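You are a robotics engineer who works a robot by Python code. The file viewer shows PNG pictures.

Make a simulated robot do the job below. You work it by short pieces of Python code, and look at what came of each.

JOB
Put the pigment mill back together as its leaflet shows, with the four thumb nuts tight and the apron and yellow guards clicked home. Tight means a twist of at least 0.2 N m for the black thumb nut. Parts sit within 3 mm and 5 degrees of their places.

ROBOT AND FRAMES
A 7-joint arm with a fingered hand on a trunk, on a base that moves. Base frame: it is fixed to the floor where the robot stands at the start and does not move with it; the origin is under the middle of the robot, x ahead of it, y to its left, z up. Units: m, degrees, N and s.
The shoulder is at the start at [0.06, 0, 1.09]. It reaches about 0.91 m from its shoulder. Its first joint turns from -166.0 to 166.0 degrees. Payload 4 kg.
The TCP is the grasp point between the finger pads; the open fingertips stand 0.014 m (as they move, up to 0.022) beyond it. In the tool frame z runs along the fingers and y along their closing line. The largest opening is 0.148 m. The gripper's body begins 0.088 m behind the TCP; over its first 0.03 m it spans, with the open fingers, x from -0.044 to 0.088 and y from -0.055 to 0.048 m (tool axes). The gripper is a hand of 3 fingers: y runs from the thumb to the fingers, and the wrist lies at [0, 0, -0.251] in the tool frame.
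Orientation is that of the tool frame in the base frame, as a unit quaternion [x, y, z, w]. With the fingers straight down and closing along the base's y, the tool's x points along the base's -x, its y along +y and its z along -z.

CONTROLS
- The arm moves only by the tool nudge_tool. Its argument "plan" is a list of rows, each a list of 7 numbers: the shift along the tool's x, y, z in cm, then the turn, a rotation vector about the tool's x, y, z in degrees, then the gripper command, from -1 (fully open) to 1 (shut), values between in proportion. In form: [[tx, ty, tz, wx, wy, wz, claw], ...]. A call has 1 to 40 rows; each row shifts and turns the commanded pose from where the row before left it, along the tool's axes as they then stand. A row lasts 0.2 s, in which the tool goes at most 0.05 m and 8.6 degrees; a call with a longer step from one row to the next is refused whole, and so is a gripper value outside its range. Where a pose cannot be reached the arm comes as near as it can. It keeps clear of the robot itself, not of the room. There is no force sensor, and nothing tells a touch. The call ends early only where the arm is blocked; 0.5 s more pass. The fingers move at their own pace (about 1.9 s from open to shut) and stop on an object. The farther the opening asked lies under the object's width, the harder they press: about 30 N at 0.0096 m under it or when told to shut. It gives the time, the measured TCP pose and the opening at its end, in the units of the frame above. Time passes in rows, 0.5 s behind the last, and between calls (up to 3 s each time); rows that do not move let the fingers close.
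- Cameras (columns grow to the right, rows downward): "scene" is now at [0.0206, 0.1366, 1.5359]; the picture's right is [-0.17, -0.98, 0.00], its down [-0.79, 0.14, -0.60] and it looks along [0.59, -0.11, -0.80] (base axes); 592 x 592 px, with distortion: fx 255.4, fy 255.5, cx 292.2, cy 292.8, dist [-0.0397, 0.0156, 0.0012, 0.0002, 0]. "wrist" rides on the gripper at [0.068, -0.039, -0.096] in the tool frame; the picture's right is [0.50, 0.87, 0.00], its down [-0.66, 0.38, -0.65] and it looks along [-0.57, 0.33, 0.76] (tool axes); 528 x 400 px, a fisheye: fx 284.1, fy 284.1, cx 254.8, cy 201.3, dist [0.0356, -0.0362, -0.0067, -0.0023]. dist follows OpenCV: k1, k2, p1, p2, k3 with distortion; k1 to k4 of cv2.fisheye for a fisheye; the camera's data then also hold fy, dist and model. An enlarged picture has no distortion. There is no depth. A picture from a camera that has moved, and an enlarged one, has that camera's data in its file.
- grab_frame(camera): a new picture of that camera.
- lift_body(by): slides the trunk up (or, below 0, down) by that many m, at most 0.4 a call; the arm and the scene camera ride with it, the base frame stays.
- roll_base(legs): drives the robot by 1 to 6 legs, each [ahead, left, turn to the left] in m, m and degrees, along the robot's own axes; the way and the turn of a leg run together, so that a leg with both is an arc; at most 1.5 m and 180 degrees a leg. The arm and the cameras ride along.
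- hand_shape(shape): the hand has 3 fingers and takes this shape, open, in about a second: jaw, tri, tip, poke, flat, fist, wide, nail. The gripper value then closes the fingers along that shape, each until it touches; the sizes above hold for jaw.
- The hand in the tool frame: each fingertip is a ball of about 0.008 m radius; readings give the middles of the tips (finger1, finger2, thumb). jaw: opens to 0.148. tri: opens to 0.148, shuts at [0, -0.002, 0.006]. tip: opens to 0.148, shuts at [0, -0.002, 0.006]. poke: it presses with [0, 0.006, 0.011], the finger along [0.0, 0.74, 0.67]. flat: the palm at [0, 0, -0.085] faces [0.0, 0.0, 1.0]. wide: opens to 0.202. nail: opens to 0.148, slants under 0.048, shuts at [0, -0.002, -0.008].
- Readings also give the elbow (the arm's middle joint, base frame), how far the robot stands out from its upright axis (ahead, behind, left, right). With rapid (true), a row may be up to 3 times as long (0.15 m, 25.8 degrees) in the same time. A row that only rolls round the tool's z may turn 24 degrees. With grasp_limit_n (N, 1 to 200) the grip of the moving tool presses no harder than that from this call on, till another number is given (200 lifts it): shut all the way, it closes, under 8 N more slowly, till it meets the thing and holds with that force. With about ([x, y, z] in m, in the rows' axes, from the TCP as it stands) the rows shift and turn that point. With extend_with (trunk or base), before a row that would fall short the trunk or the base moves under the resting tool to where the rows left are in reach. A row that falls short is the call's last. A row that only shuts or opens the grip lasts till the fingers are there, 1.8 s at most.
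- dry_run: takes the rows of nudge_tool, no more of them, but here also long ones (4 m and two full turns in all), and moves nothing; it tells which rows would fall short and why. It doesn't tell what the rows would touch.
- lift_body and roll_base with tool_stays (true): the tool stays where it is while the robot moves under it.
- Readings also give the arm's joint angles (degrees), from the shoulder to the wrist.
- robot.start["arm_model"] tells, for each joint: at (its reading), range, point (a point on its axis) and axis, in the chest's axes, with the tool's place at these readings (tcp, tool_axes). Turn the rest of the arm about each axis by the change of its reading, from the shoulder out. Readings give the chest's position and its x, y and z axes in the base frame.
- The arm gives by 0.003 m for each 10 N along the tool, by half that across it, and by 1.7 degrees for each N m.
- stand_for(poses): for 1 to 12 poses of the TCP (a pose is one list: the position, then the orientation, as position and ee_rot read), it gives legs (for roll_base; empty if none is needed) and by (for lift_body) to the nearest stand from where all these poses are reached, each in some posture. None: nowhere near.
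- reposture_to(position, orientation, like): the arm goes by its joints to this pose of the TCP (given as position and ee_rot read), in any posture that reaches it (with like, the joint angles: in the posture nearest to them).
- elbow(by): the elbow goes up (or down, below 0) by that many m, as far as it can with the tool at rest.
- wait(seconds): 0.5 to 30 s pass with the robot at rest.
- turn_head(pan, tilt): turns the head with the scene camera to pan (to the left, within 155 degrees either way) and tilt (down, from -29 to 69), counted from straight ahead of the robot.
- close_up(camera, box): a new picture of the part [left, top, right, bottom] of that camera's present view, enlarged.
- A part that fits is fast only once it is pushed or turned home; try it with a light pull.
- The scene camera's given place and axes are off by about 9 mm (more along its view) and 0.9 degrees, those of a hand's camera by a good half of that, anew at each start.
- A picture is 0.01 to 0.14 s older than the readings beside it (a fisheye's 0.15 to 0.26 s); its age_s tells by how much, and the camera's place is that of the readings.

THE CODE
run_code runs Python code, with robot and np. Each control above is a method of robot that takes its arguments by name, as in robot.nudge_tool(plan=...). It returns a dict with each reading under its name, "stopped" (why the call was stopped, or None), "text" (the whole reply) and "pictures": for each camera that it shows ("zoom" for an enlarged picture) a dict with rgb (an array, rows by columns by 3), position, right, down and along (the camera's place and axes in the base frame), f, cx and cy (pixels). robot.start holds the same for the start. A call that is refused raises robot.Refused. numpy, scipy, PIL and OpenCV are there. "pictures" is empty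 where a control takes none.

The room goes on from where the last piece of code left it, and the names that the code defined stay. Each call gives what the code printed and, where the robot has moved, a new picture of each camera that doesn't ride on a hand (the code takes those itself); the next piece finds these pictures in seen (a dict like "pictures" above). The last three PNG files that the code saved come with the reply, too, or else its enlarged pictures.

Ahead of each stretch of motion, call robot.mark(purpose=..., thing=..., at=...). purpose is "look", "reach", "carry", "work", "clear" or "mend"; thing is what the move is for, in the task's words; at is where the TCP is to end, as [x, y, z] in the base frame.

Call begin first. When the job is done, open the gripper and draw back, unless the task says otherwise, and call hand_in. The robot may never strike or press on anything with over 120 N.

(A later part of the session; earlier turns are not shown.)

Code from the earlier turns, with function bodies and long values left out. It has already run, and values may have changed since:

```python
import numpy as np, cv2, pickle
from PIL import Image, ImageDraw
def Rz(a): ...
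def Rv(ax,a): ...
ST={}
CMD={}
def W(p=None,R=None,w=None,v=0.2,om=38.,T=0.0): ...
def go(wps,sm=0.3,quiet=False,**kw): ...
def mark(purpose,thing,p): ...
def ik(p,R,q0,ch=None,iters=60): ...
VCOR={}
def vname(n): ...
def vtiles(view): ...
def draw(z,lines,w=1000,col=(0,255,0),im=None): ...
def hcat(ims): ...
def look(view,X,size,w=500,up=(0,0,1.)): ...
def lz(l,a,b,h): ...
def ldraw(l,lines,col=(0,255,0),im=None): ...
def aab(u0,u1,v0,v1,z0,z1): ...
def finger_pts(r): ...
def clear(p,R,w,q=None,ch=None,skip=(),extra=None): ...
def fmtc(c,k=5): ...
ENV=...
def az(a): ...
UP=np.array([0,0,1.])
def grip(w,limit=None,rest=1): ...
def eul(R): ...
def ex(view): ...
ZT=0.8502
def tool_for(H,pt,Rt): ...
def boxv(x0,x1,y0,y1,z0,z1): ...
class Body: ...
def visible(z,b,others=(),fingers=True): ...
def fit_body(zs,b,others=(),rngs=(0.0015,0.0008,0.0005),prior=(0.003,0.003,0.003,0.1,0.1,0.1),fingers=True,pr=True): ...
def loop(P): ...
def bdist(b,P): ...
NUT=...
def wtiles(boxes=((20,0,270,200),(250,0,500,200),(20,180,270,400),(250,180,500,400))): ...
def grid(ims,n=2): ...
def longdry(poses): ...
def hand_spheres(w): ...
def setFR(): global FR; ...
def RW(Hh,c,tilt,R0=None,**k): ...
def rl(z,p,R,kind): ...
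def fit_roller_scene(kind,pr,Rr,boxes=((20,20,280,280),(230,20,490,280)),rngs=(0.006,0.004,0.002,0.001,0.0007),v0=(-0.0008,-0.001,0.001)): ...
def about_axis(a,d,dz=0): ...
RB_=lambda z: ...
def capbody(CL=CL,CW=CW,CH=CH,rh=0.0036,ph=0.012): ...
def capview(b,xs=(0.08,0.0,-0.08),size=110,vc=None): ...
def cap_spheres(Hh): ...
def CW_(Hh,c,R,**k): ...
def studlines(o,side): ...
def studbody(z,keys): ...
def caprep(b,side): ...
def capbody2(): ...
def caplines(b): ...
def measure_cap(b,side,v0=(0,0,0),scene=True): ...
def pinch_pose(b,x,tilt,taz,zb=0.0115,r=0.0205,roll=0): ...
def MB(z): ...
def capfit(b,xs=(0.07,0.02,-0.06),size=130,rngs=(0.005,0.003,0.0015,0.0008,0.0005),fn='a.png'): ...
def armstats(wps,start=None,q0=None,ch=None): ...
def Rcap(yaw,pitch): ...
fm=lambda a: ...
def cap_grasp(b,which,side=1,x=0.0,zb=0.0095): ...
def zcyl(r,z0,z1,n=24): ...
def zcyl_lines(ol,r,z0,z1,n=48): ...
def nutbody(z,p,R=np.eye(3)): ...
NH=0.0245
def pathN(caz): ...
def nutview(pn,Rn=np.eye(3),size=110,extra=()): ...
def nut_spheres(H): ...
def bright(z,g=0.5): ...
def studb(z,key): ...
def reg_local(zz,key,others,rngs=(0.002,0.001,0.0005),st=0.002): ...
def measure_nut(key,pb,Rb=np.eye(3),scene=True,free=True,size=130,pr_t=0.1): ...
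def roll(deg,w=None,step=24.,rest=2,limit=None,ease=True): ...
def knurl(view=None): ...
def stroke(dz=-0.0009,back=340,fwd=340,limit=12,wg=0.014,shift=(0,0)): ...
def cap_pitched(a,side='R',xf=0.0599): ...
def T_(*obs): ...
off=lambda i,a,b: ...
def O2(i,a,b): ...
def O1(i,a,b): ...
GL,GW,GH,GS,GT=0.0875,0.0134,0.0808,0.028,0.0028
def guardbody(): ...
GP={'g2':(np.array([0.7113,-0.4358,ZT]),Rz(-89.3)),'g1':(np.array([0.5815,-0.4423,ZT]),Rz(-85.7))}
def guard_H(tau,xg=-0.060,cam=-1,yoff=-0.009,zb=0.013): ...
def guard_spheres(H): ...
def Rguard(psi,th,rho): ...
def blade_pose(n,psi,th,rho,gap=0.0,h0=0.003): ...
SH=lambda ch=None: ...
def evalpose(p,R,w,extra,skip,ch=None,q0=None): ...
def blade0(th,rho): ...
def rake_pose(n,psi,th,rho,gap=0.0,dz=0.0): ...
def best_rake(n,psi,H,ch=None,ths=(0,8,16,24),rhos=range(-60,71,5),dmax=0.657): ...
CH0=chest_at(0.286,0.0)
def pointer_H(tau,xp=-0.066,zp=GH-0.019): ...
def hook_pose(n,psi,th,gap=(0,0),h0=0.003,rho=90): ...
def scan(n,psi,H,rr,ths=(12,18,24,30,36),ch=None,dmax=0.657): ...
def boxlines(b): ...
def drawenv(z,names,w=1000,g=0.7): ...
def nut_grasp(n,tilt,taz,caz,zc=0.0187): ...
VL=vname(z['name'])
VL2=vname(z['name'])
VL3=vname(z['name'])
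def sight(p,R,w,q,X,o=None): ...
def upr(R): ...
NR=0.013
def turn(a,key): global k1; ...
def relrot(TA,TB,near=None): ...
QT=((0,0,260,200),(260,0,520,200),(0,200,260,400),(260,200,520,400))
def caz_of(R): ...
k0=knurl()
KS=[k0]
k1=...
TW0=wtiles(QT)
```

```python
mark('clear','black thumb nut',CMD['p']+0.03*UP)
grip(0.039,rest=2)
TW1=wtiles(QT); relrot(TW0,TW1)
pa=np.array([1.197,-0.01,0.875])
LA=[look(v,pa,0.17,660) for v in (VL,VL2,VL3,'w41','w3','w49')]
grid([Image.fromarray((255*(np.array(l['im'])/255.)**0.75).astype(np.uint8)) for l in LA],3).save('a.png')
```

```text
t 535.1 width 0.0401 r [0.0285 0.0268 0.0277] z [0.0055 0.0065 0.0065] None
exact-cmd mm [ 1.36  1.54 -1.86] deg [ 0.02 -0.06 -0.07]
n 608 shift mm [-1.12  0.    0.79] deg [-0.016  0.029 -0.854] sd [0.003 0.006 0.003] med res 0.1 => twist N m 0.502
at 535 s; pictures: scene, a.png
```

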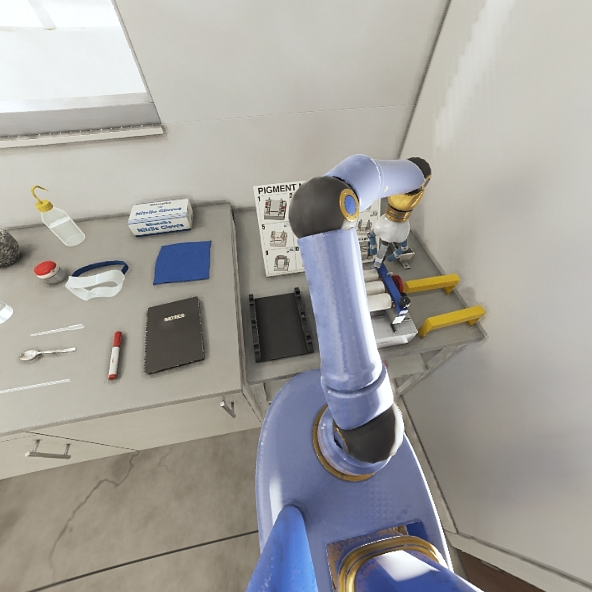

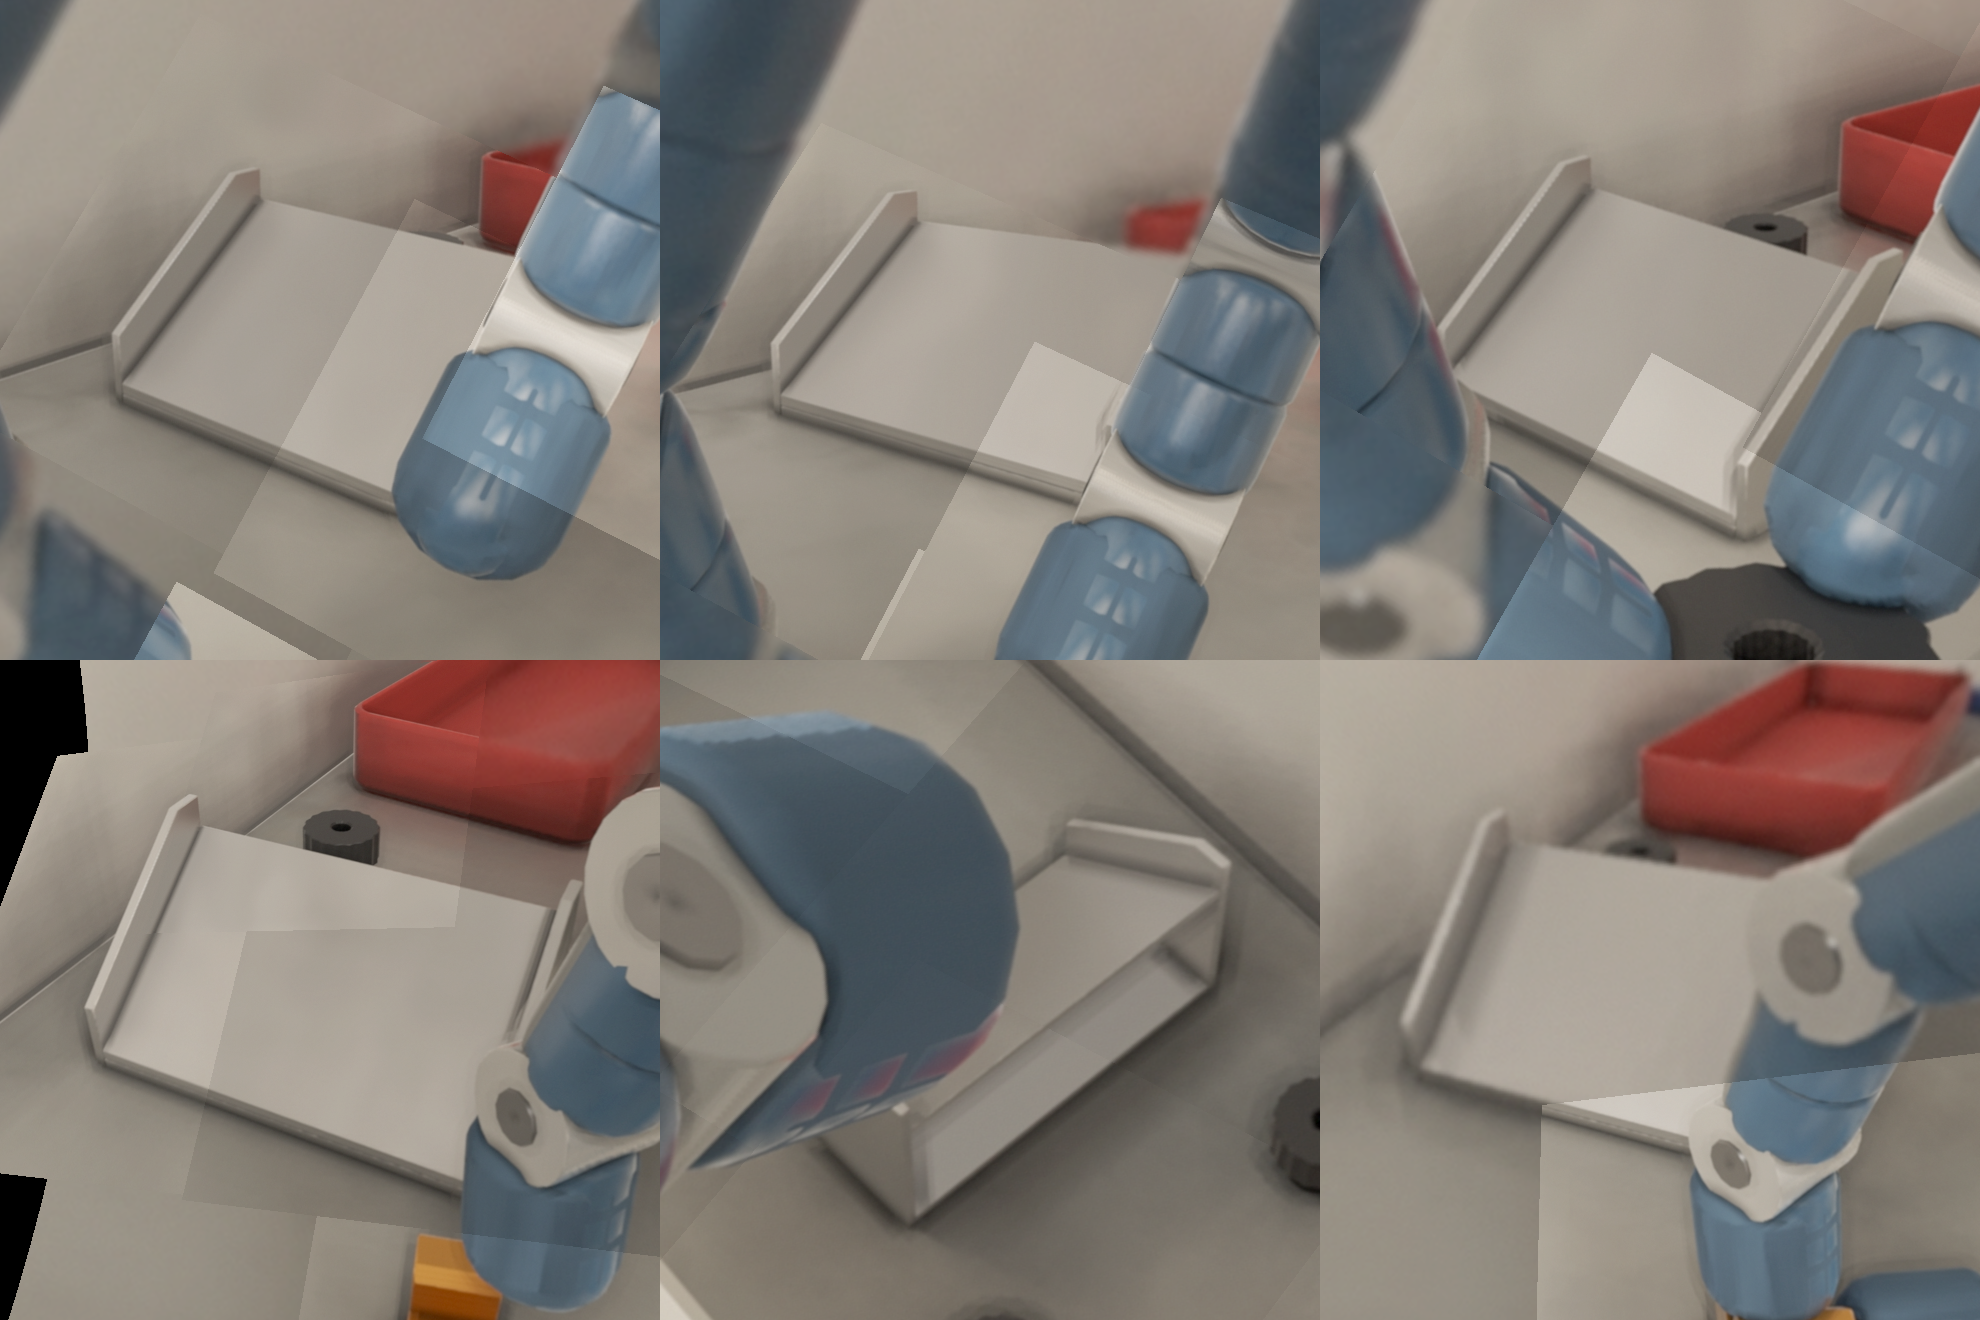

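```python
def OA(i,a,b): return (LA[i],)+off(i,a,b)
PA={'A':[(0,118,335),(1,777,343),(3,92,1006),(4,1071,822)],'B':[(0,234,175),(1,892,193),(2,1564,162),(3,178,802),(4,1200,840)],
'C':[(0,258,169),(1,916,192),(2,1589,157),(3,195,796),(4,1228,862)],'D':[(0,261,198),(1,917,219),(2,1591,187),(3,200,826),(4,1218,889)],
'lowtop':[(0,124,384),(1,783,396),(3,105,1047),(4,1068,856)],'lowbot':[(0,120,400),(1,779,412),(3,100,1064)],'Cn':[(2,1900,251),(3,579,881),(4,903,1108)],'Bn':[(2,1880,254),(3,570,885)]}
for k,v in PA.items(): print(k,*T_(*[OA(*o) for o in v]), '| new only', T_(*[OA(*o) for o in v if o[0]<3])[0] if sum(o[0]<3 for o in v)>1 else '')
for i,a,b_ in ((0,120,400),(1,779,412),(3,100,1064),(2,1745,537),(4,1218,985),(4,913,1222)): print(i,lz(*OA(i,a,b_),ZT))
print('nut1',T_(OA(2,1766,227),OA(3,341,828)), lz(*OA(2,1766,227),ZT+NH), lz(*OA(3,341,828),ZT+NH))
L2n=[look(v,np.r_[NUT['2'],ZT+0.012],0.06,500) for v in (VL,VL2,'w3','w45')]
hcat([ldraw(l,nutbody(vtiles(l['view'])[0],np.r_[NUT['2'],ZT]).lines()) for l in L2n]).save('a.png')
```

```text
A [1.2498 0.02   0.869 ] [1.7 1.8 1.7 1.9] | new only [1.2465 0.0207 0.8688]
B [ 1.2522 -0.0261  0.9052] [1.6 1.4 2.1 2.6 2.8] | new only [ 1.2494 -0.0251  0.9045]
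C [ 1.2528 -0.0356  0.9045] [1.2 1.9 2.2 2.  3.3] | new only [ 1.2494 -0.0344  0.9042]
D [ 1.2512 -0.035   0.8959] [1.1 1.2 2.  2.3 2. ] | new only [ 1.2464 -0.0323  0.8965]
lowtop [1.2489 0.0196 0.8544] [1.5 2.1 1.7 2.1] | new only [1.2491 0.0178 0.8527]
lowbot [1.2539 0.0173 0.8463] [0.6 1.4 2. ] | new only [1.2484 0.02   0.8488]
Cn [ 1.1457 -0.0405  0.9055] [3.1 1.1 2.2] | new only 
Bn [ 1.149  -0.0422  0.9023] [1.1 1.1] | new only 
0 [1.2461 0.022  0.8502]
1 [1.2445 0.0225 0.8502]
3 [1.2515 0.022  0.8502]
2 [1.1383 0.0146 0.8502]
4 [ 1.2562 -0.0346  0.8502]
4 [ 1.1478 -0.0399  0.8502]
nut1 (array([ 1.246 , -0.1058,  0.8658]), array([0.1, 0.1])) [ 1.2298 -0.0883  0.8747] [ 1.2377 -0.0904  0.8747]
at 535 s; pictures: a.png
```

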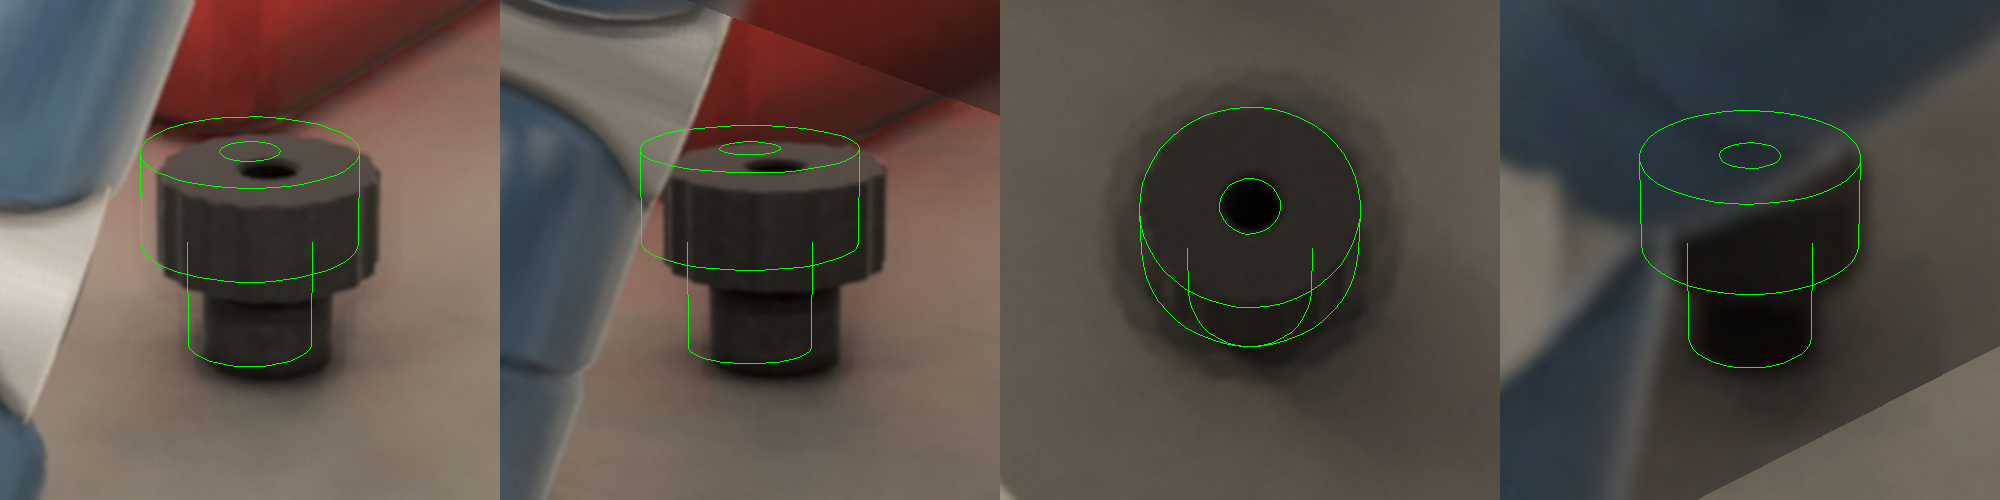

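```python
for v in (VL,VL2,VL3): VCOR[v]=VCOR[v]+np.array([0.003,-0.0003,0.0017,0,0,0])
AD,AW,AT,AH,AL,AF,AR0,AR1=0.0279,0.0542,0.003,0.055,0.019,0.0095,0.004,0.046
def apronbody():
    prof=[(-AD,0),(AD,0),(AD,AH),(AD-AF,AH),(-AD,AL)]; E=[];S=[]
    for s in (1,-1):
        y0,y1=s*(AW-AT),s*AW
        E+=loop([(x,y1,z) for x,z in prof])+[((AD,y0,AR1),(AD,y0,AH)),((AD,y0,AH),(AD-AF,y0,AH)),((AD-AF,y0,AH),(-AD,y0,AL)),((-AD,y0,AL),(-AD,y0,AR0)),((-AD,y0,AR0),(AD,y0,AR1))]
        S.append(np.array([(x,y,z) for x,z in prof for y in (y0,y1)]))
    w=AW-AT; E+=[((-AD,-w,AR0),(-AD,w,AR0)),((AD,-w,AR1),(AD,w,AR1)),((-AD,-w,0),(-AD,w,0)),((AD,-w,0),(AD,w,0))]
    S.append(np.array([(x,y,z) for x,z in ((-AD,0.001),(-AD,AR0),(AD,AR1),(AD,AR1-0.003)) for y in(-w,w)])); S.append(boxv(-AD,AD,-w,w,0,0.003))
    return Body(E,S,step=0.002)
APR=apronbody()
AV=(VL,VL2,VL3,'w41','w3')
zsA=[z for v in AV for z in vtiles(v) if z.get('box') is not None and visible(z,APR.at(np.array([1.1990,-0.0098,ZT]),Rz(-86.7))).sum()>25]
print([z['name'] for z in zsA])
bA=fit_body([bright(z,0.8) for z in zsA],APR.at(np.array([1.1990,-0.0098,ZT]),Rz(-86.7)),prior=(0.003,0.003,0.0002,0.002,0.002,0.05),rngs=(0.003,0.0015,0.001))
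print(bA.p,eul(bA.R))
LA=[look(v,pa,0.15,660) for v in AV+('w49',)]
grid([ldraw(l,bA.lines(),im=Image.fromarray((255*(np.array(l['im'])/255.)**0.75).astype(np.uint8))) for l in LA],3).save('a.png')
```

```text
['w150_2', 'w150_6', 'w151_2', 'w152_1', 'w152_2', 'w152_3', 'w41_0', 'w41_4', 'w41_5', 'w41_6', 'w3_0', 'w3_1', 'w3_5', 'w3_6']
fit: n [197, 33, 165, 56, 178, 38, 30, 140, 111, 37, 202, 67, 195, 41] moved mm [-0.16 -0.34  0.7 ] deg [ 0.08 -0.73  1.3 ] sd [0.05 0.04 0.03] [0.07 0.04 0.04] cost 0.67
[ 1.1988 -0.0101  0.8509] [  0.73   0.03 -85.4 ]
at 535 s; pictures: a.png
```

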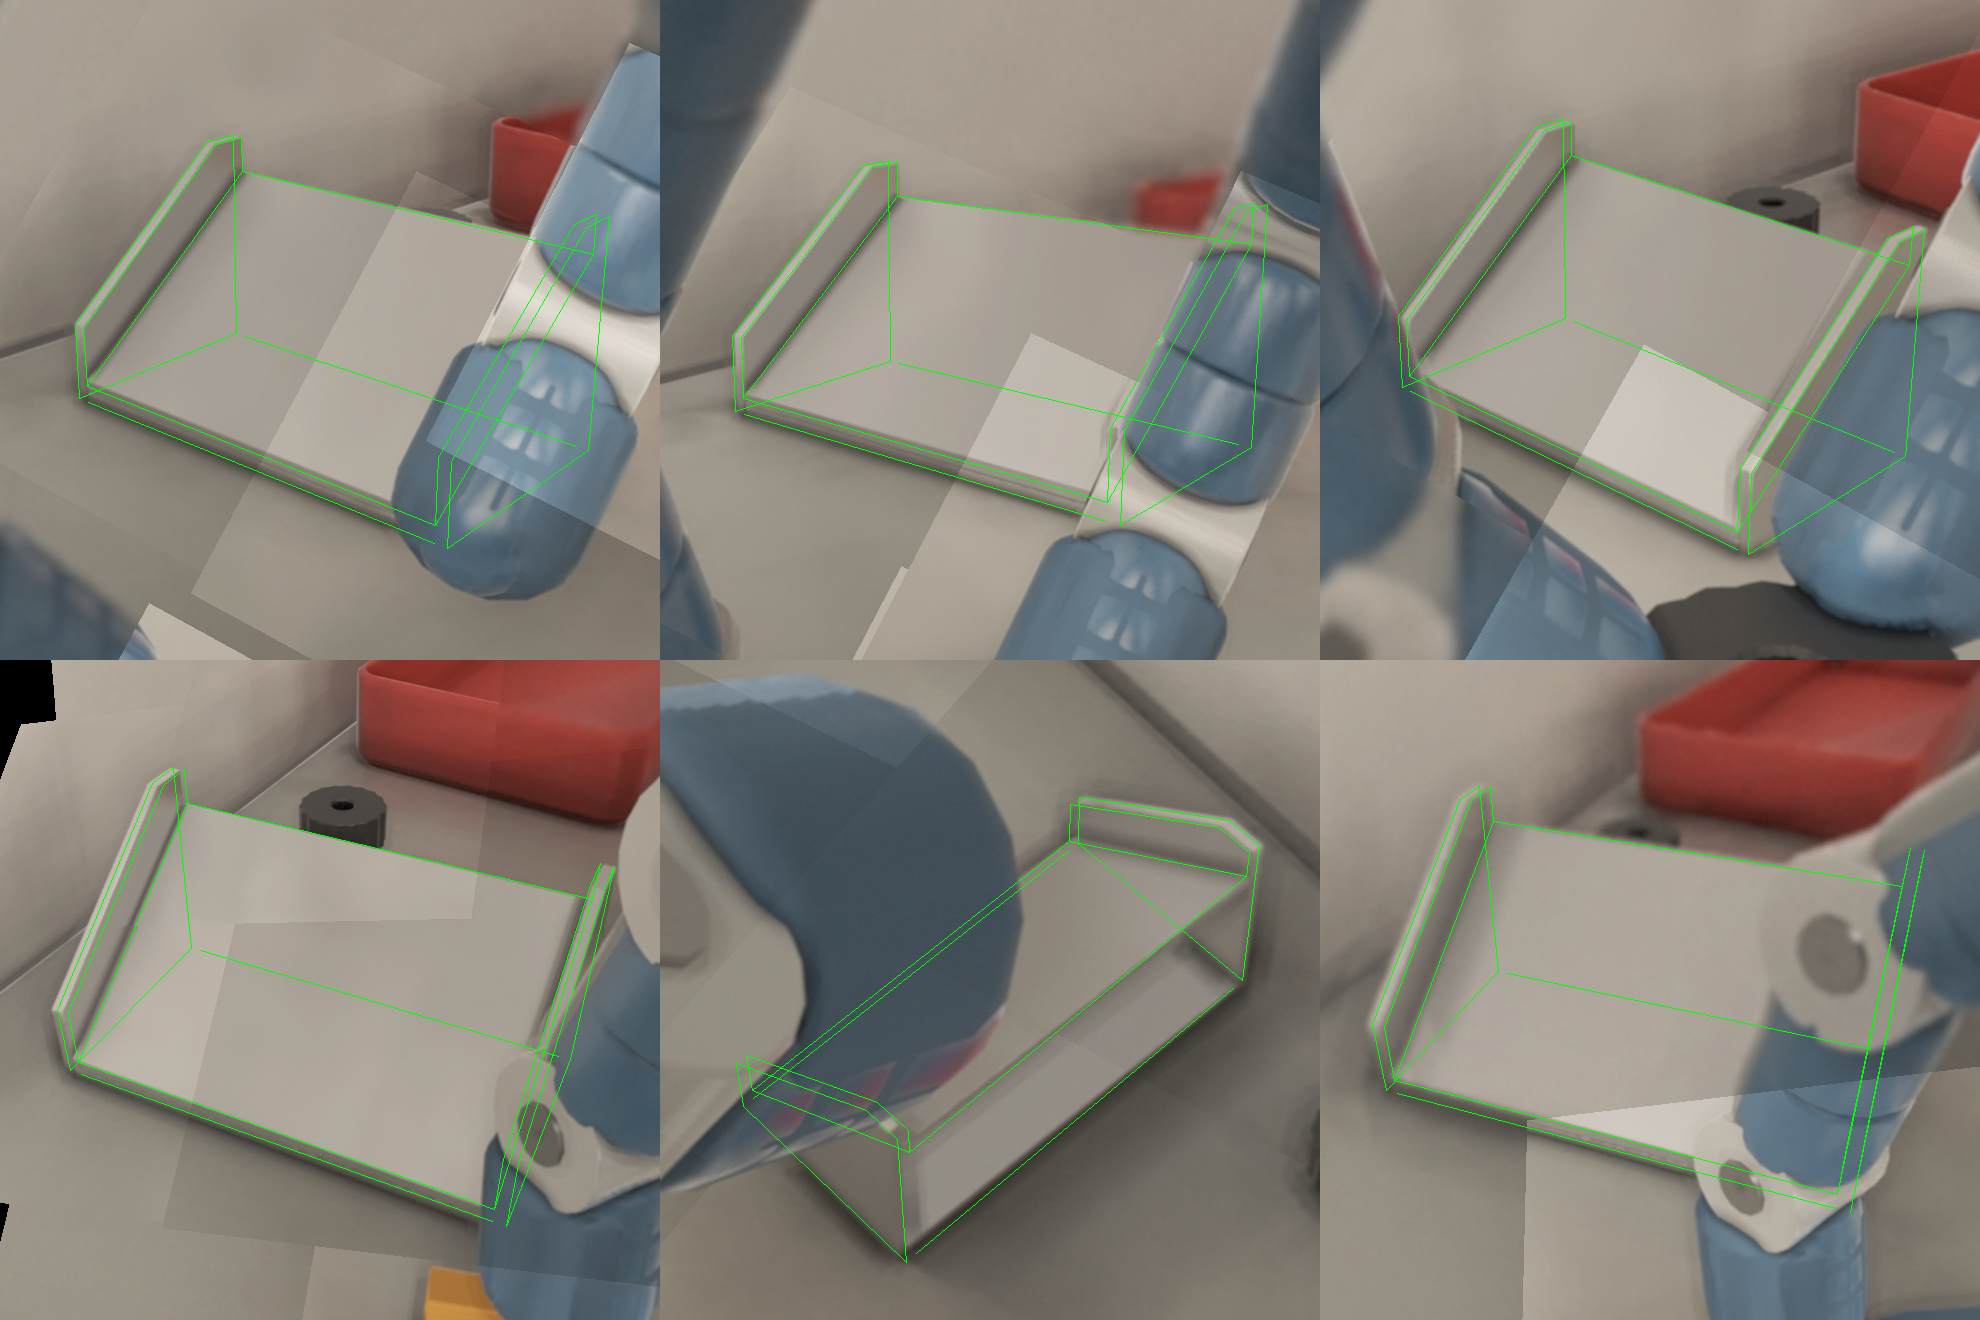

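```python
AP=(np.array([1.1988,-0.0101,ZT]),Rz(-85.7))
SL=np.arctan2(AR1-AR0,2*AD); an=np.array([-np.sin(SL),0,np.cos(SL)]); at_=np.array([np.cos(SL),0,np.sin(SL)])
def poly_sd(P2d,poly):
    poly=np.array(poly); d=np.full(len(P2d),np.inf); ins=np.ones(len(P2d),bool)
    for a,b_ in zip(poly,np.roll(poly,-1,0)):
        e=b_-a; t=np.clip((P2d-a)@e/(e@e),0,1); d=np.minimum(d,np.linalg.norm(P2d-a-t[:,None]*e,axis=1)); ins&=(e[0]*(P2d[:,1]-a[1])-e[1]*(P2d[:,0]-a[0]))>=0
    return np.where(ins,-d,d)
def ext(d2,dy): return np.hypot(np.maximum(d2,0),np.maximum(dy,0))+np.minimum(np.maximum(d2,dy),0)
def sd_apron(P):
    sh=P.shape[:-1]; P=P.reshape(-1,3); xz=P[:,[0,2]]; ay=np.abs(P[:,1])
    c=ext(poly_sd(xz,[(-AD,0),(AD,0),(AD,AH),(AD-AF,AH),(-AD,AL)]),np.abs(ay-(AW-AT/2))-AT/2)
    r=ext(poly_sd(xz,[(-AD,0),(AD,0),(AD,AR1),(-AD,AR0)]),ay-AW)
    return np.minimum(c,r).reshape(sh)
def apron_clear(p,R,w,ap=None):
    ap=AP if ap is None else ap; S,N=hand_spheres(w); d=sd_apron((p+S[:,:3]@R.T-ap[0])@ap[1])-S[:,3]; N=np.array(N)
    return {n:round(1000*d[N==n].min(),1) for n in ('th','f1','f2','cam')}
def rim_grasp(ap,xf,d,opt,roll=0,side=-1,hn=0.0085):
    """opt 1: thumb inside the rim, opt 2: thumb outside; d: tool axis in the cart frame"""
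    pa_,Ra=ap; inw=-side*Ra[:,1]; e1=inw-d*(inw@d); co=np.linalg.norm(e1); e1/=co
    ball=pa_+Ra@(np.array([xf,side*(AW-AT-0.0075),(AR0+AR1)/2+xf*np.tan(SL)])+hn*an); sep=(AT+0.015)/co
    y=-e1 if opt==1 else e1; y=Rv(d,roll)@y if roll else y
    c=ball-e1*(sep*2/3 if opt==1 else sep/3)
    return c-0.005*d,np.stack([np.cross(y,d),y,d],1),np.degrees(np.arccos(co))
def dirv(tilt,taz): return np.sin(np.radians(tilt))*az(taz)-np.cos(np.radians(tilt))*UP
for nm,ch in (('here',None),('moved',CH0)):
  for opt,w in ((1,0.028),(2,0.03)):
    res=[]
    for xf in (0.0,0.006,0.012,0.018):
        for tilt in range(46,70,2):
            for taz in range(-50,-30,2):
                d=dirv(tilt,taz); p,R,ob=rim_grasp(AP,xf,d,opt); wr=p-0.251*d
                if np.linalg.norm(wr-SH(ch))>0.657 or bdist(ENV['leaflet'],wr[None])[0]<0.047: continue
                for roll_ in (-20,0,20):
                    p,R,ob=rim_grasp(AP,xf,d,opt,roll_); dd,q,c=evalpose(p,R,w,None,('apron',),ch)
                    res.append((round(1000*min(v[0] for v in c.values())),xf,tilt,taz,roll_,round(ob),round(dd,3),fmtc(c,3),apron_clear(p,R,w)))
    print(nm,'opt',opt,len(res))
    for r in sorted(res,key=lambda r:-r[0])[:3]+sorted([r for r in res if r[4]==0],key=lambda r:-r[0])[:3]: print('   ',r)
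```

```text
here opt 1 18
    (-3, 0.006, 66, -40, -20, 41, np.float64(0.654), 'leaffoot -3(f2), table -3(f2), rib 6(f2)', {'th': np.float64(0.1), 'f1': np.float64(-4.3), 'f2': np.float64(5.6), 'cam': np.float64(103.2)})
    (-5, 0.006, 68, -40, -20, 42, np.float64(0.653), 'table -5(f2), leaffoot -4(f2), rib 5(f2)', {'th': np.float64(-0.3), 'f1': np.float64(-4.3), 'f2': np.float64(5.4), 'cam': np.float64(103.4)})
    (-6, 0.0, 64, -40, -20, 40, np.float64(0.657), 'table -6(f2), leaffoot -4(f2), rib 8(f2)', {'th': np.float64(0.5), 'f1': np.float64(-4.2), 'f2': np.float64(5.8), 'cam': np.float64(102.9)})
    (-8, 0.006, 66, -40, 0, 41, np.float64(0.654), 'table -8(f2), leaffoot 1(f2), rib 6(palm)', {'th': np.float64(3.6), 'f1': np.float64(1.2), 'f2': np.float64(1.2), 'cam': np.float64(100.9)})
    (-10, 0.006, 68, -40, 0, 42, np.float64(0.653), 'table -10(f2), leaffoot -0(f2), rib 5(palm)', {'th': np.float64(3.5), 'f1': np.float64(1.1), 'f2': np.float64(1.1), 'cam': np.float64(101.7)})
    (-11, 0.0, 64, -40, 0, 40, np.float64(0.657), 'table -11(f2), leaffoot -0(f2), leaflet 10(wrist)', {'th': np.float64(3.6), 'f1': np.float64(1.3), 'f2': np.float64(1.3), 'cam': np.float64(99.5)})
here opt 2 12
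    (-17, 0.0, 64, -38, 20, 42, np.float64(0.656), 'table -17(cam), leaffoot -13(cam), rib 6(th)', {'th': np.float64(3.0), 'f1': np.float64(1.5), 'f2': np.float64(-3.9), 'cam': np.float64(91.1)})
    (-20, 0.0, 64, -38, -20, 42, np.float64(0.656), 'leaffoot -20(cam), table -13(cam), leaflet 9(wrist)', {'th': np.float64(3.0), 'f1': np.float64(-9.8), 'f2': np.float64(8.3), 'cam': np.float64(100.6)})
    (-20, 0.0, 64, -38, 0, 42, np.float64(0.656), 'leaffoot -20(cam), table -19(cam), rib 6(th)', {'th': np.float64(4.0), 'f1': np.float64(-3.9), 'f2': np.float64(3.2), 'cam': np.float64(94.6)})
    (-20, 0.0, 64, -38, 0, 42, np.float64(0.656), 'leaffoot -20(cam), table -19(cam), rib 6(th)', {'th': np.float64(4.0), 'f1': np.float64(-3.9), 'f2': np.float64(3.2), 'cam': np.float64(94.6)})
    (-23, 0.006, 68, -38, 0, 43, np.float64(0.653), 'table -23(cam), leaffoot -16(cam), rib 3(th)', {'th': np.float64(3.6), 'f1': np.float64(-5.6), 'f2': np.float64(3.5), 'cam': np.float64(90.5)})
    (-24, 0.0, 66, -38, 0, 43, np.float64(0.655), 'table -24(cam), leaffoot -16(cam), rib 5(th)', {'th': np.float64(3.8), 'f1': np.float64(-4.7), 'f2': np.float64(3.4), 'cam': np.float64(93.9)})
moved opt 1 114
    (4, 0.012, 60, -44, -20, 35, np.float64(0.656), 'leaffoot 4(f2), table 6(f2), leaflet 7(wrist)', {'th': np.float64(1.1), 'f1': np.float64(-3.7), 'f2': np.float64(6.7), 'cam': np.float64(103.1)})
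    (4, 0.012, 60, -44, 20, 35, np.float64(0.656), 'table 4(f2), leaflet 7(wrist), rib 11(palm)', {'th': np.float64(5.0), 'f1': np.float64(6.9), 'f2': np.float64(-4.0), 'cam': np.float64(101.2)})
    (4, 0.018, 66, -44, -20, 37, np.float64(0.65), 'leaffoot 4(f2), rib 5(palm), table 8(f2)', {'th': np.float64(0.0), 'f1': np.float64(0.2), 'f2': np.float64(6.3), 'cam': np.float64(104.2)})
    (3, 0.012, 60, -44, 0, 35, np.float64(0.656), 'table 3(f2), leaflet 7(wrist), leaffoot 10(f2)', {'th': np.float64(3.8), 'f1': np.float64(2.4), 'f2': np.float64(1.9), 'cam': np.float64(101.4)})
    (2, 0.018, 66, -44, 0, 37, np.float64(0.65), 'table 2(f2), rib 5(palm), leaflet 9(wrist)', {'th': np.float64(3.6), 'f1': np.float64(5.2), 'f2': np.float64(1.6), 'cam': np.float64(103.8)})
    (1, 0.012, 62, -44, 0, 36, np.float64(0.654), 'table 1(f2), leaffoot 9(f2), leaflet 10(wrist)', {'th': np.float64(3.7), 'f1': np.float64(2.3), 'f2': np.float64(1.8), 'cam': np.float64(101.9)})
moved opt 2 99
    (-2, 0.0, 58, -40, 20, 37, np.float64(0.654), 'table -2(cam), leaffoot -1(cam), leaflet 9(wrist)', {'th': np.float64(4.1), 'f1': np.float64(2.8), 'f2': np.float64(-5.1), 'cam': np.float64(92.8)})
    (-5, 0.012, 62, -42, -20, 38, np.float64(0.654), 'leaffoot -5(cam), table 2(cam), leaflet 8(wrist)', {'th': np.float64(4.0), 'f1': np.float64(-10.5), 'f2': np.float64(8.8), 'cam': np.float64(96.6)})
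    (-6, 0.006, 60, -42, -20, 37, np.float64(0.657), 'leaffoot -6(cam), table 1(cam), leaflet 12(wrist)', {'th': np.float64(4.2), 'f1': np.float64(-9.8), 'f2': np.float64(8.8), 'cam': np.float64(98.3)})
    (-12, 0.0, 58, -40, 0, 37, np.float64(0.654), 'leaffoot -12(cam), table -5(cam), leaflet 9(wrist)', {'th': np.float64(5.2), 'f1': np.float64(-1.8), 'f2': np.float64(3.2), 'cam': np.float64(95.9)})
    (-12, 0.006, 60, -42, 0, 37, np.float64(0.657), 'leaffoot -12(cam), table -5(cam), rib 11(th)', {'th': np.float64(5.3), 'f1': np.float64(-2.9), 'f2': np.float64(3.5), 'cam': np.float64(91.9)})
    (-12, 0.012, 62, -42, 0, 38, np.float64(0.654), 'leaffoot -12(cam), table -5(cam), leaflet 8(wrist)', {'th': np.float64(5.1), 'f1': np.float64(-3.7), 'f2': np.float64(3.6), 'cam': np.float64(88.4)})
at 535 s; pictures: none, as the robot has not moved
```

```python
from scipy.optimize import minimize
ENV['wallB']=aab(1.292,1.5,-1,2,0,2.4)
NEAR=['counter','wallB','leaflet','leaffoot','rib','rib2','tray','gloves','cloth']
GP2=np.array([(x,y,z,0.0) for x in np.linspace(-GL,GL,18) for y in(-GW,GW) for z in (GH,GH-GS)]+[(x,y,z,0.0) for x in (-GL,GL) for y in(-GW,GW) for z in np.linspace(0,0.045,5)])
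def fastclear(pg_,Rg,H,S,ch,names=NEAR,det=False):
    p,R=tool_for(H,pg_,Rg); wr=p-0.251*R[:,2]; sh=SH(ch); d=np.linalg.norm(wr-sh)
    # forearm with the elbow straight up
    e=(wr-sh)/d; upv=UP-e*e[2]; upv/=np.linalg.norm(upv); fa=-e*0.97+upv*0.22
    P=np.vstack([p+S[:,:3]@R.T,wr+np.linspace(0.02,0.16,6)[:,None]*fa,pg_+GP2[:,:3]@Rg.T]); r=np.r_[S[:,3],[0.038]*6,GP2[:,3]]
    c={n:(bdist(ENV[n],P)-r) for n in names}; out={n:v.min() for n,v in c.items()}; out['reach']=(0.660-d)*2; out['tab']=(P[:len(S),2]-S[:,3]).min()-ZT
    if det: return {n:(round(1000*v),'' if n not in c else 'hand' if c[n].argmin()<len(S) else 'fore' if c[n].argmin()<len(S)+6 else 'guard') for n,v in sorted(out.items(),key=lambda x:x[1])[:4]}
    return min(out.values())
def opt_hook(n,H,rr,ch,rho=90,starts=((-70,18),(-55,25),(-35,30))):
    S,_=hand_spheres(rr); best=None
    for s0 in starts:
        f=lambda x:-fastclear(*hook_pose(n,x[0],x[1],rho=rho),H,S,ch)+max(0,x[1]-30)*1e-3+max(0,5-x[1])*1e-3
        r=minimize(f,s0,method='Nelder-Mead',options=dict(xatol=0.3,fatol=2e-4,initial_simplex=np.array([s0,np.add(s0,(6,0)),np.add(s0,(0,5))])))
        if best is None or r.fun<best.fun: best=r
    return best.x.round(0),fastclear(*hook_pose(n,*best.x,rho=rho),H,S,ch,det=True)
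for nm,ch in (('here',None),('moved',CH0)):
    for tau in (55,65,75):
        H,rr=pointer_H(tau,xp=-0.07); print(nm,'tau',tau)
        for n in ((1.2377,-0.092),(1.19,0.0),(1.1323,-0.093),(1.125,-0.03),(1.12,0.04)):
            print('   ',n,*opt_hook(np.array(n),H,rr,ch))
```

```text
here tau 55
    (1.2377, -0.092) [-67.  13.] {'wallB': (5, 'guard'), 'tab': (5, ''), 'counter': (17, 'hand'), 'reach': (18, '')}
    (1.19, 0.0) [-71.  29.] {'leaflet': (18, 'hand'), 'counter': (18, 'hand'), 'reach': (19, ''), 'wallB': (52, 'guard')}
    (1.1323, -0.093) [-84.  14.] {'reach': (6, ''), 'leaflet': (6, 'hand'), 'counter': (7, 'hand'), 'tab': (9, '')}
    (1.125, -0.03) [-64.  18.] {'leaflet': (1, 'hand'), 'leaffoot': (12, 'guard'), 'rib': (13, 'guard'), 'tab': (26, '')}
    (1.12, 0.04) [-56.  30.] {'leaffoot': (15, 'guard'), 'leaflet': (15, 'hand'), 'counter': (18, 'hand'), 'rib': (35, 'guard')}
here tau 65
    (1.2377, -0.092) [-59.  13.] {'wallB': (5, 'guard'), 'tab': (6, ''), 'rib': (6, 'hand'), 'rib2': (15, 'hand')}
    (1.19, 0.0) [-65.  26.] {'counter': (14, 'hand'), 'leaflet': (14, 'hand'), 'reach': (15, ''), 'wallB': (51, 'guard')}
    (1.1323, -0.093) [-25.  20.] {'leaflet': (-9, 'hand'), 'rib': (-2, 'guard'), 'rib2': (-2, 'guard'), 'leaffoot': (17, 'guard')}
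    (1.125, -0.03) [-75.  21.] {'counter': (12, 'hand'), 'leaflet': (12, 'hand'), 'reach': (14, ''), 'leaffoot': (15, 'guard')}
    (1.12, 0.04) [-54.  30.] {'leaffoot': (15, 'guard'), 'leaflet': (15, 'hand'), 'counter': (19, 'hand'), 'rib': (35, 'guard')}
here tau 75
    (1.2377, -0.092) [-54.  13.] {'wallB': (6, 'guard'), 'rib': (6, 'hand'), 'tab': (6, ''), 'rib2': (18, 'hand')}
    (1.19, 0.0) [-58.  22.] {'leaflet': (13, 'hand'), 'counter': (13, 'hand'), 'reach': (14, ''), 'tab': (41, '')}
    (1.1323, -0.093) [-24.  23.] {'leaflet': (-7, 'hand'), 'rib': (-2, 'guard'), 'rib2': (-2, 'guard'), 'leaffoot': (19, 'guard')}
    (1.125, -0.03) [-69.  20.] {'leaffoot': (14, 'guard'), 'leaflet': (14, 'hand'), 'counter': (15, 'hand'), 'reach': (16, '')}
    (1.12, 0.04) [-51.  30.] {'leaflet': (15, 'hand'), 'leaffoot': (15, 'guard'), 'counter': (19, 'hand'), 'rib': (36, 'guard')}
moved tau 55
    (1.2377, -0.092) [-71.  13.] {'tab': (5, ''), 'wallB': (5, 'guard'), 'reach': (7, ''), 'counter': (8, 'hand')}
    (1.19, 0.0) [-75.  31.] {'counter': (23, 'hand'), 'leaflet': (23, 'hand'), 'reach': (23, ''), 'wallB': (52, 'guard')}
    (1.1323, -0.093) [-87.  15.] {'leaflet': (12, 'hand'), 'counter': (12, 'hand'), 'reach': (13, ''), 'tab': (14, '')}
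    (1.125, -0.03) [-64.  18.] {'leaflet': (1, 'hand'), 'leaffoot': (12, 'guard'), 'rib': (13, 'guard'), 'tab': (26, '')}
    (1.12, 0.04) [-56.  30.] {'leaffoot': (15, 'guard'), 'leaflet': (15, 'hand'), 'counter': (18, 'hand'), 'rib': (35, 'guard')}
moved tau 65
    (1.2377, -0.092) [-59.  13.] {'wallB': (5, 'guard'), 'rib': (6, 'hand'), 'tab': (7, ''), 'rib2': (15, 'hand')}
    (1.19, 0.0) [-68.  29.] {'leaflet': (19, 'hand'), 'counter': (19, 'hand'), 'reach': (22, ''), 'wallB': (51, 'guard')}
    (1.1323, -0.093) [-25.  20.] {'leaflet': (-9, 'hand'), 'rib': (-2, 'guard'), 'rib2': (-2, 'guard'), 'leaffoot': (17, 'guard')}
    (1.125, -0.03) [-80.  24.] {'leaflet': (15, 'hand'), 'counter': (16, 'hand'), 'leaffoot': (16, 'guard'), 'reach': (17, '')}
    (1.12, 0.04) [-54.  30.] {'leaffoot': (15, 'guard'), 'leaflet': (15, 'hand'), 'counter': (19, 'hand'), 'rib': (35, 'guard')}
moved tau 75
    (1.2377, -0.092) [-54.  13.] {'wallB': (6, 'guard'), 'rib': (6, 'hand'), 'tab': (7, ''), 'rib2': (18, 'hand')}
    (1.19, 0.0) [-61.  26.] {'counter': (17, 'hand'), 'reach': (17, ''), 'leaflet': (17, 'hand'), 'wallB': (51, 'guard')}
    (1.1323, -0.093) [-24.  23.] {'leaflet': (-7, 'hand'), 'rib': (-2, 'guard'), 'rib2': (-2, 'guard'), 'leaffoot': (19, 'guard')}
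    (1.125, -0.03) [-73.  24.] {'leaffoot': (15, 'guard'), 'leaflet': (16, 'hand'), 'reach': (18, ''), 'counter': (20, 'hand')}
    (1.12, 0.04) [-52.  30.] {'leaffoot': (15, 'guard'), 'leaflet': (15, 'hand'), 'counter': (19, 'hand'), 'rib': (36, 'guard')}
at 535 s; pictures: none, as the robot has not moved
```

```python
def flat_pose(n,psi,th,rho,gap=0.0,h0=0.003):
    R=Rguard(0,th,rho); cs=np.array([(x,s*GW,z) for s in(1,-1) for x in (GL,GL-GT) for z in (0,GH)])@R.T; z0=ZT+h0-cs[:,2].min()
    # cut of the leg's inner face at the knob's lower half
    Pq=np.array([(GL-GT,-GW,0),(GL-GT,GW,0),(GL-GT,GW,GH-GS),(GL-GT,-GW,GH-GS)])@R.T; hz=ZT+0.016-z0; X=[]
    for a,b_ in zip(Pq,np.roll(Pq,-1,0)):
        if (a[2]-hz)*(b_[2]-hz)<0: X.append(a+(b_-a)*(hz-a[2])/(b_[2]-a[2]))
    c=np.mean(X,0) if X else Pq.mean(0); D=Rz(psi)
    return np.r_[n[:2],0]+D@np.array([NR+gap-c[0],-c[1],z0]),D@R
def opt_flat(n,H,rr,ch,lo=-95,hi=-45,gap=0.0,starts=((-80,5,50),(-65,5,35),(-85,15,65),(-70,20,40))):
    S,_=hand_spheres(rr); best=None
    pen=lambda x:1e-3*(max(0,x[1]-28)+max(0,-3-x[1])+max(0,lo-x[0])+max(0,x[0]-hi)+max(0,abs(x[2])-75))
    for s0 in starts:
        f=lambda x:-min(0.025,fastclear(*flat_pose(n,*x,gap=gap),H,S,ch))+pen(x)
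        r=minimize(f,s0,method='Nelder-Mead',options=dict(xatol=0.5,fatol=3e-4,initial_simplex=np.array([s0,np.add(s0,(6,0,0)),np.add(s0,(0,5,0)),np.add(s0,(0,0,8))])))
        if best is None or r.fun<best.fun: best=r
    return best.x.round(0),fastclear(*flat_pose(n,*best.x,gap=gap),H,S,ch,det=True)
RB3=(0.012,0.012,0.029)
for nm,ch in (('here',None),('moved',CH0)):
    for tau in (28,36,45,55):
        H=guard_H(tau); print(nm,'tau',tau)
        for n,lo,hi in (((1.2377,-0.092),-95,-45),((1.1323,-0.093),-100,-72),((1.12,-0.02),-100,-70)):
            print('   ',n,*opt_flat(np.array(n),H,RB3,ch,lo,hi,gap=0.006))
```

```text
here tau 28
    (1.2377, -0.092) [-83.  -1.  63.] {'tab': (8, ''), 'leaflet': (8, 'fore'), 'reach': (8, ''), 'counter': (28, 'hand')}
    (1.1323, -0.093) [-104.   10.   65.] {'counter': (23, 'hand'), 'leaflet': (23, 'hand'), 'leaffoot': (24, 'guard'), 'reach': (28, '')}
    (1.12, -0.02) [-76.  -2.  28.] {'rib': (25, 'guard'), 'leaflet': (28, 'hand'), 'counter': (29, 'hand'), 'reach': (31, '')}
here tau 36
    (1.2377, -0.092) [-81.   5.  70.] {'reach': (13, ''), 'leaflet': (13, 'hand'), 'tab': (13, ''), 'counter': (27, 'hand')}
    (1.1323, -0.093) [-100.   12.   67.] {'counter': (21, 'hand'), 'leaflet': (21, 'hand'), 'reach': (24, ''), 'leaffoot': (24, 'guard')}
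    (1.12, -0.02) [-73.   1.  26.] {'rib': (26, 'guard'), 'reach': (27, ''), 'counter': (28, 'hand'), 'leaflet': (29, 'hand')}
here tau 45
    (1.2377, -0.092) [-75.   4.  66.] {'tab': (16, ''), 'reach': (16, ''), 'leaflet': (16, 'hand'), 'leaffoot': (26, 'hand')}
    (1.1323, -0.093) [-95.  17.  74.] {'leaffoot': (18, 'guard'), 'leaflet': (18, 'hand'), 'rib': (19, 'hand'), 'rib2': (19, 'hand')}
    (1.12, -0.02) [-72.   6.  28.] {'rib': (24, 'guard'), 'leaflet': (25, 'hand'), 'reach': (25, ''), 'rib2': (34, 'guard')}
here tau 55
    (1.2377, -0.092) [-68.   4.  63.] {'leaflet': (18, 'hand'), 'reach': (18, ''), 'tab': (18, ''), 'leaffoot': (20, 'hand')}
    (1.1323, -0.093) [-87.  12.  66.] {'rib': (16, 'hand'), 'counter': (16, 'hand'), 'reach': (17, ''), 'leaflet': (17, 'hand')}
    (1.12, -0.02) [-70.  11.  30.] {'rib': (23, 'guard'), 'reach': (23, ''), 'leaflet': (24, 'hand'), 'rib2': (30, 'guard')}
moved tau 28
    (1.2377, -0.092) [-85.  -0.  62.] {'leaflet': (14, 'fore'), 'tab': (14, ''), 'reach': (15, ''), 'counter': (24, 'hand')}
    (1.1323, -0.093) [-105.   10.   64.] {'leaffoot': (24, 'guard'), 'counter': (24, 'hand'), 'leaflet': (24, 'hand'), 'tab': (40, '')}
    (1.12, -0.02) [-92.  10.  38.] {'leaflet': (25, 'hand'), 'rib': (25, 'guard'), 'reach': (31, ''), 'leaffoot': (31, 'guard')}
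moved tau 36
    (1.2377, -0.092) [-84.   8.  71.] {'reach': (20, ''), 'tab': (20, ''), 'leaflet': (20, 'fore'), 'counter': (23, 'hand')}
    (1.1323, -0.093) [-101.   12.   64.] {'leaflet': (25, 'hand'), 'counter': (25, 'hand'), 'leaffoot': (25, 'guard'), 'reach': (36, '')}
    (1.12, -0.02) [-86.   9.  37.] {'rib': (25, 'guard'), 'leaflet': (29, 'hand'), 'reach': (31, ''), 'leaffoot': (33, 'guard')}
moved tau 45
    (1.2377, -0.092) [-77.   5.  64.] {'tab': (23, ''), 'leaflet': (23, 'hand'), 'reach': (23, ''), 'wallB': (28, 'guard')}
    (1.1323, -0.093) [-97.  14.  67.] {'leaffoot': (25, 'guard'), 'leaflet': (25, 'hand'), 'counter': (25, 'hand'), 'reach': (28, '')}
    (1.12, -0.02) [-81.  12.  35.] {'leaflet': (25, 'hand'), 'rib': (25, 'guard'), 'reach': (32, ''), 'rib2': (35, 'guard')}
moved tau 55
    (1.2377, -0.092) [-70.   5.  60.] {'leaflet': (25, 'hand'), 'tab': (25, ''), 'reach': (26, ''), 'wallB': (27, 'guard')}
    (1.1323, -0.093) [-88.  10.  55.] {'reach': (20, ''), 'leaflet': (20, 'hand'), 'counter': (20, 'hand'), 'rib': (24, 'guard')}
    (1.12, -0.02) [-74.  13.  31.] {'leaflet': (25, 'hand'), 'rib': (26, 'guard'), 'reach': (31, ''), 'rib2': (33, 'guard')}
at 535 s; pictures: none, as the robot has not moved
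```

```python
def bar_grasp(gp,tau,xg,zb=0.015,cam=-1,r=0.0285):
    """tool pose for the three fingers to touch a guard at once"""
    H=guard_H(tau,xg,cam,yoff=-(r-GW-0.008),zb=zb); H=(H[0]+np.array([0,0,0.002]),H[1]); return tool_for(H,*gp)+(H,)
for tau in (26,31,36):
    p,R,H=bar_grasp(GP['g1'],tau,-0.060); q,e=ik(p,R,ST['joint angles'])
    print(tau,p,round(np.linalg.norm(p-0.251*R[:,2]-SH()),3),q.round(0),fmtc(clear(p,R,0.054,q),5),'caz',round(caz_of(R)))
    a=np.radians([30,150,-90]); T=np.c_[0.0285*np.cos(a),0.0285*np.sin(a),[0.006]*3]; print(((p+T@R.T-GP['g1'][0])@GP['g1'][1]*1000).round(1).tolist())
print(caz_of(CMD['R']),ST['joint angles'])
```

```text
26 [ 0.5841 -0.3789  0.9214] 0.323 [  4.  20. -44. 134. -17.  12. -32.] mill 3(f1), guard1 3(f2), nutR3 14(palm), rol_front2 19(f1), capR 21(palm) caz 127
[[-82.2, 21.4, 55.0], [-37.8, 21.3, 76.6], [-60.0, -21.4, 65.8]]
31 [ 0.5841 -0.3784  0.9211] 0.307 [ -8.  24. -54. 138. -25.   6. -20.] mill -1(f1), guard1 3(f1), nutR3 6(palm), capR 11(palm), railR 17(f1) caz 128
[[-81.2, 21.4, 53.1], [-38.8, 21.4, 78.5], [-60.0, -21.4, 65.8]]
36 [ 0.584  -0.378   0.9209] 0.292 [-18.  31. -63. 140. -31.  -1.  -9.] mill -7(f1), nutR3 -3(palm), capR 2(palm), guard1 3(f1), studR3 9(palm) caz 130
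[[-80.0, 21.3, 51.3], [-40.0, 21.3, 80.3], [-60.0, -21.4, 65.8]]
-38.99854443834531 [-17.7, 41.5, -67.0, 93.9, 39.9, 72.0, 102.0]
at 535 s; pictures: none, as the robot has not moved
```

```python
def bar_grasp(gp,tau,xg,zb=0.015,cam=-1,r=0.0285,lean=0):
    H=guard_H(tau,xg,cam,yoff=-(r-GW-0.008),zb=zb); H=(H[0]+np.array([0,0,0.002]),H[1]); p,R=tool_for(H,*gp)
    if lean:
        c=gp[0]+gp[1]@np.array([xg,0,GH-zb]); D=Rv(gp[1][:,0],lean); p=c+D@(p-c); R=D@R
    return p,R
for tau,lean,xg,zb in ((28,0,-0.06,0.014),(28,5,-0.06,0.015),(30,5,-0.06,0.016),(30,8,-0.06,0.016),(32,6,-0.058,0.016),(30,6,-0.062,0.016)):
    p,R=bar_grasp(GP['g1'],tau,xg,zb,lean=lean); q,e=ik(p,R,ST['joint angles'])
    print(tau,lean,xg,round(np.linalg.norm(p-0.251*R[:,2]-SH()),3),q.round(0),fmtc(clear(p,R,0.052,q),4))
    T=np.c_[0.0285*np.cos(a),0.0285*np.sin(a),[0.006]*3]; print('   ',((p+T@R.T-GP['g1'][0])@GP['g1'][1]*1000).round(1).tolist())
    H=(R.T@(GP['g1'][0]-p)+np.array([0,-0.003,-0.003]),R.T@GP['g1'][1])
    print('   ',*opt_flat(NUT['1'],H,RB3,None,-95,-45,gap=0.006,starts=((-83,0,60),)))
print(finger_pts(0.034).round(4)[::2])
```

```text
28 0 -0.06 0.317 [ -1.  21. -48. 136. -20.   9. -27.] mill 2(f1), guard1 3(f2), nutR3 11(palm), capR 18(palm)
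    [[-81.8, 21.4, 55.2], [-38.2, 21.3, 78.4], [-60.0, -21.4, 66.8]]
    [-84.  -0.  65.] {'leaflet': (6, 'fore'), 'tab': (6, ''), 'reach': (6, ''), 'counter': (28, 'hand')}
28 5 -0.06 0.303 [  4.  18. -45. 138. -21.   4. -27.] guard1 1(f2), mill 4(f1), nutR3 16(palm), capR 21(palm)
    [[-81.8, 22.3, 56.1], [-38.2, 20.3, 79.2], [-60.0, -21.3, 63.9]]
    [-84.  -1.  61.] {'reach': (7, ''), 'leaflet': (7, 'fore'), 'tab': (7, ''), 'counter': (28, 'hand')}
30 5 -0.06 0.297 [ -2.  21. -51. 140. -25.   1. -22.] guard1 1(f2), mill 2(f1), nutR3 12(palm), capR 16(palm)
    [[-81.4, 22.3, 54.4], [-38.6, 20.2, 79.0], [-60.0, -21.3, 62.9]]
    [-83.   1.  63.] {'leaflet': (8, 'fore'), 'tab': (8, ''), 'reach': (8, ''), 'counter': (27, 'hand')}
30 8 -0.06 0.289 [  0.  19. -50. 141. -26.  -2. -21.] guard1 1(f2), mill 3(f1), nutR3 16(palm), capR 19(palm)
    [[-81.4, 22.9, 55.6], [-38.6, 19.4, 80.0], [-60.0, -21.2, 61.8]]
    [-83.   0.  61.] {'leaflet': (8, 'fore'), 'reach': (9, ''), 'tab': (9, ''), 'counter': (27, 'hand')}
32 6 -0.058 0.29 [ -6.  23. -56. 141. -28.  -3. -17.] mill 1(f1), guard1 1(f2), nutR3 12(palm), capR 15(palm)
    [[-78.9, 22.6, 54.0], [-37.1, 19.9, 80.0], [-58.0, -21.3, 62.6]]
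    [-83.   3.  65.] {'reach': (8, ''), 'leaflet': (8, 'fore'), 'tab': (9, ''), 'counter': (28, 'hand')}
30 6 -0.062 0.293 [ -2.  20. -51. 140. -25.   0. -21.] mill 0(f1), guard1 1(f2), nutR3 12(palm), capR 16(palm)
    [[-83.4, 22.5, 54.8], [-40.6, 19.9, 79.3], [-62.0, -21.3, 62.6]]
    [-83.   1.  62.] {'leaflet': (9, 'fore'), 'reach': (9, ''), 'tab': (10, ''), 'counter': (25, 'hand')}
[[ 0.033  -0.092   0.011 ]
 [ 0.0451 -0.0683  0.011 ]
 [ 0.0571 -0.0446  0.011 ]
 [ 0.0541 -0.0373  0.0109]
 [ 0.048  -0.0228  0.0106]
 [ 0.045  -0.0155  0.0105]
 [ 0.0395 -0.0048  0.0093]
 [ 0.034   0.006   0.008 ]]
at 535 s; pictures: none, as the robot has not moved
```

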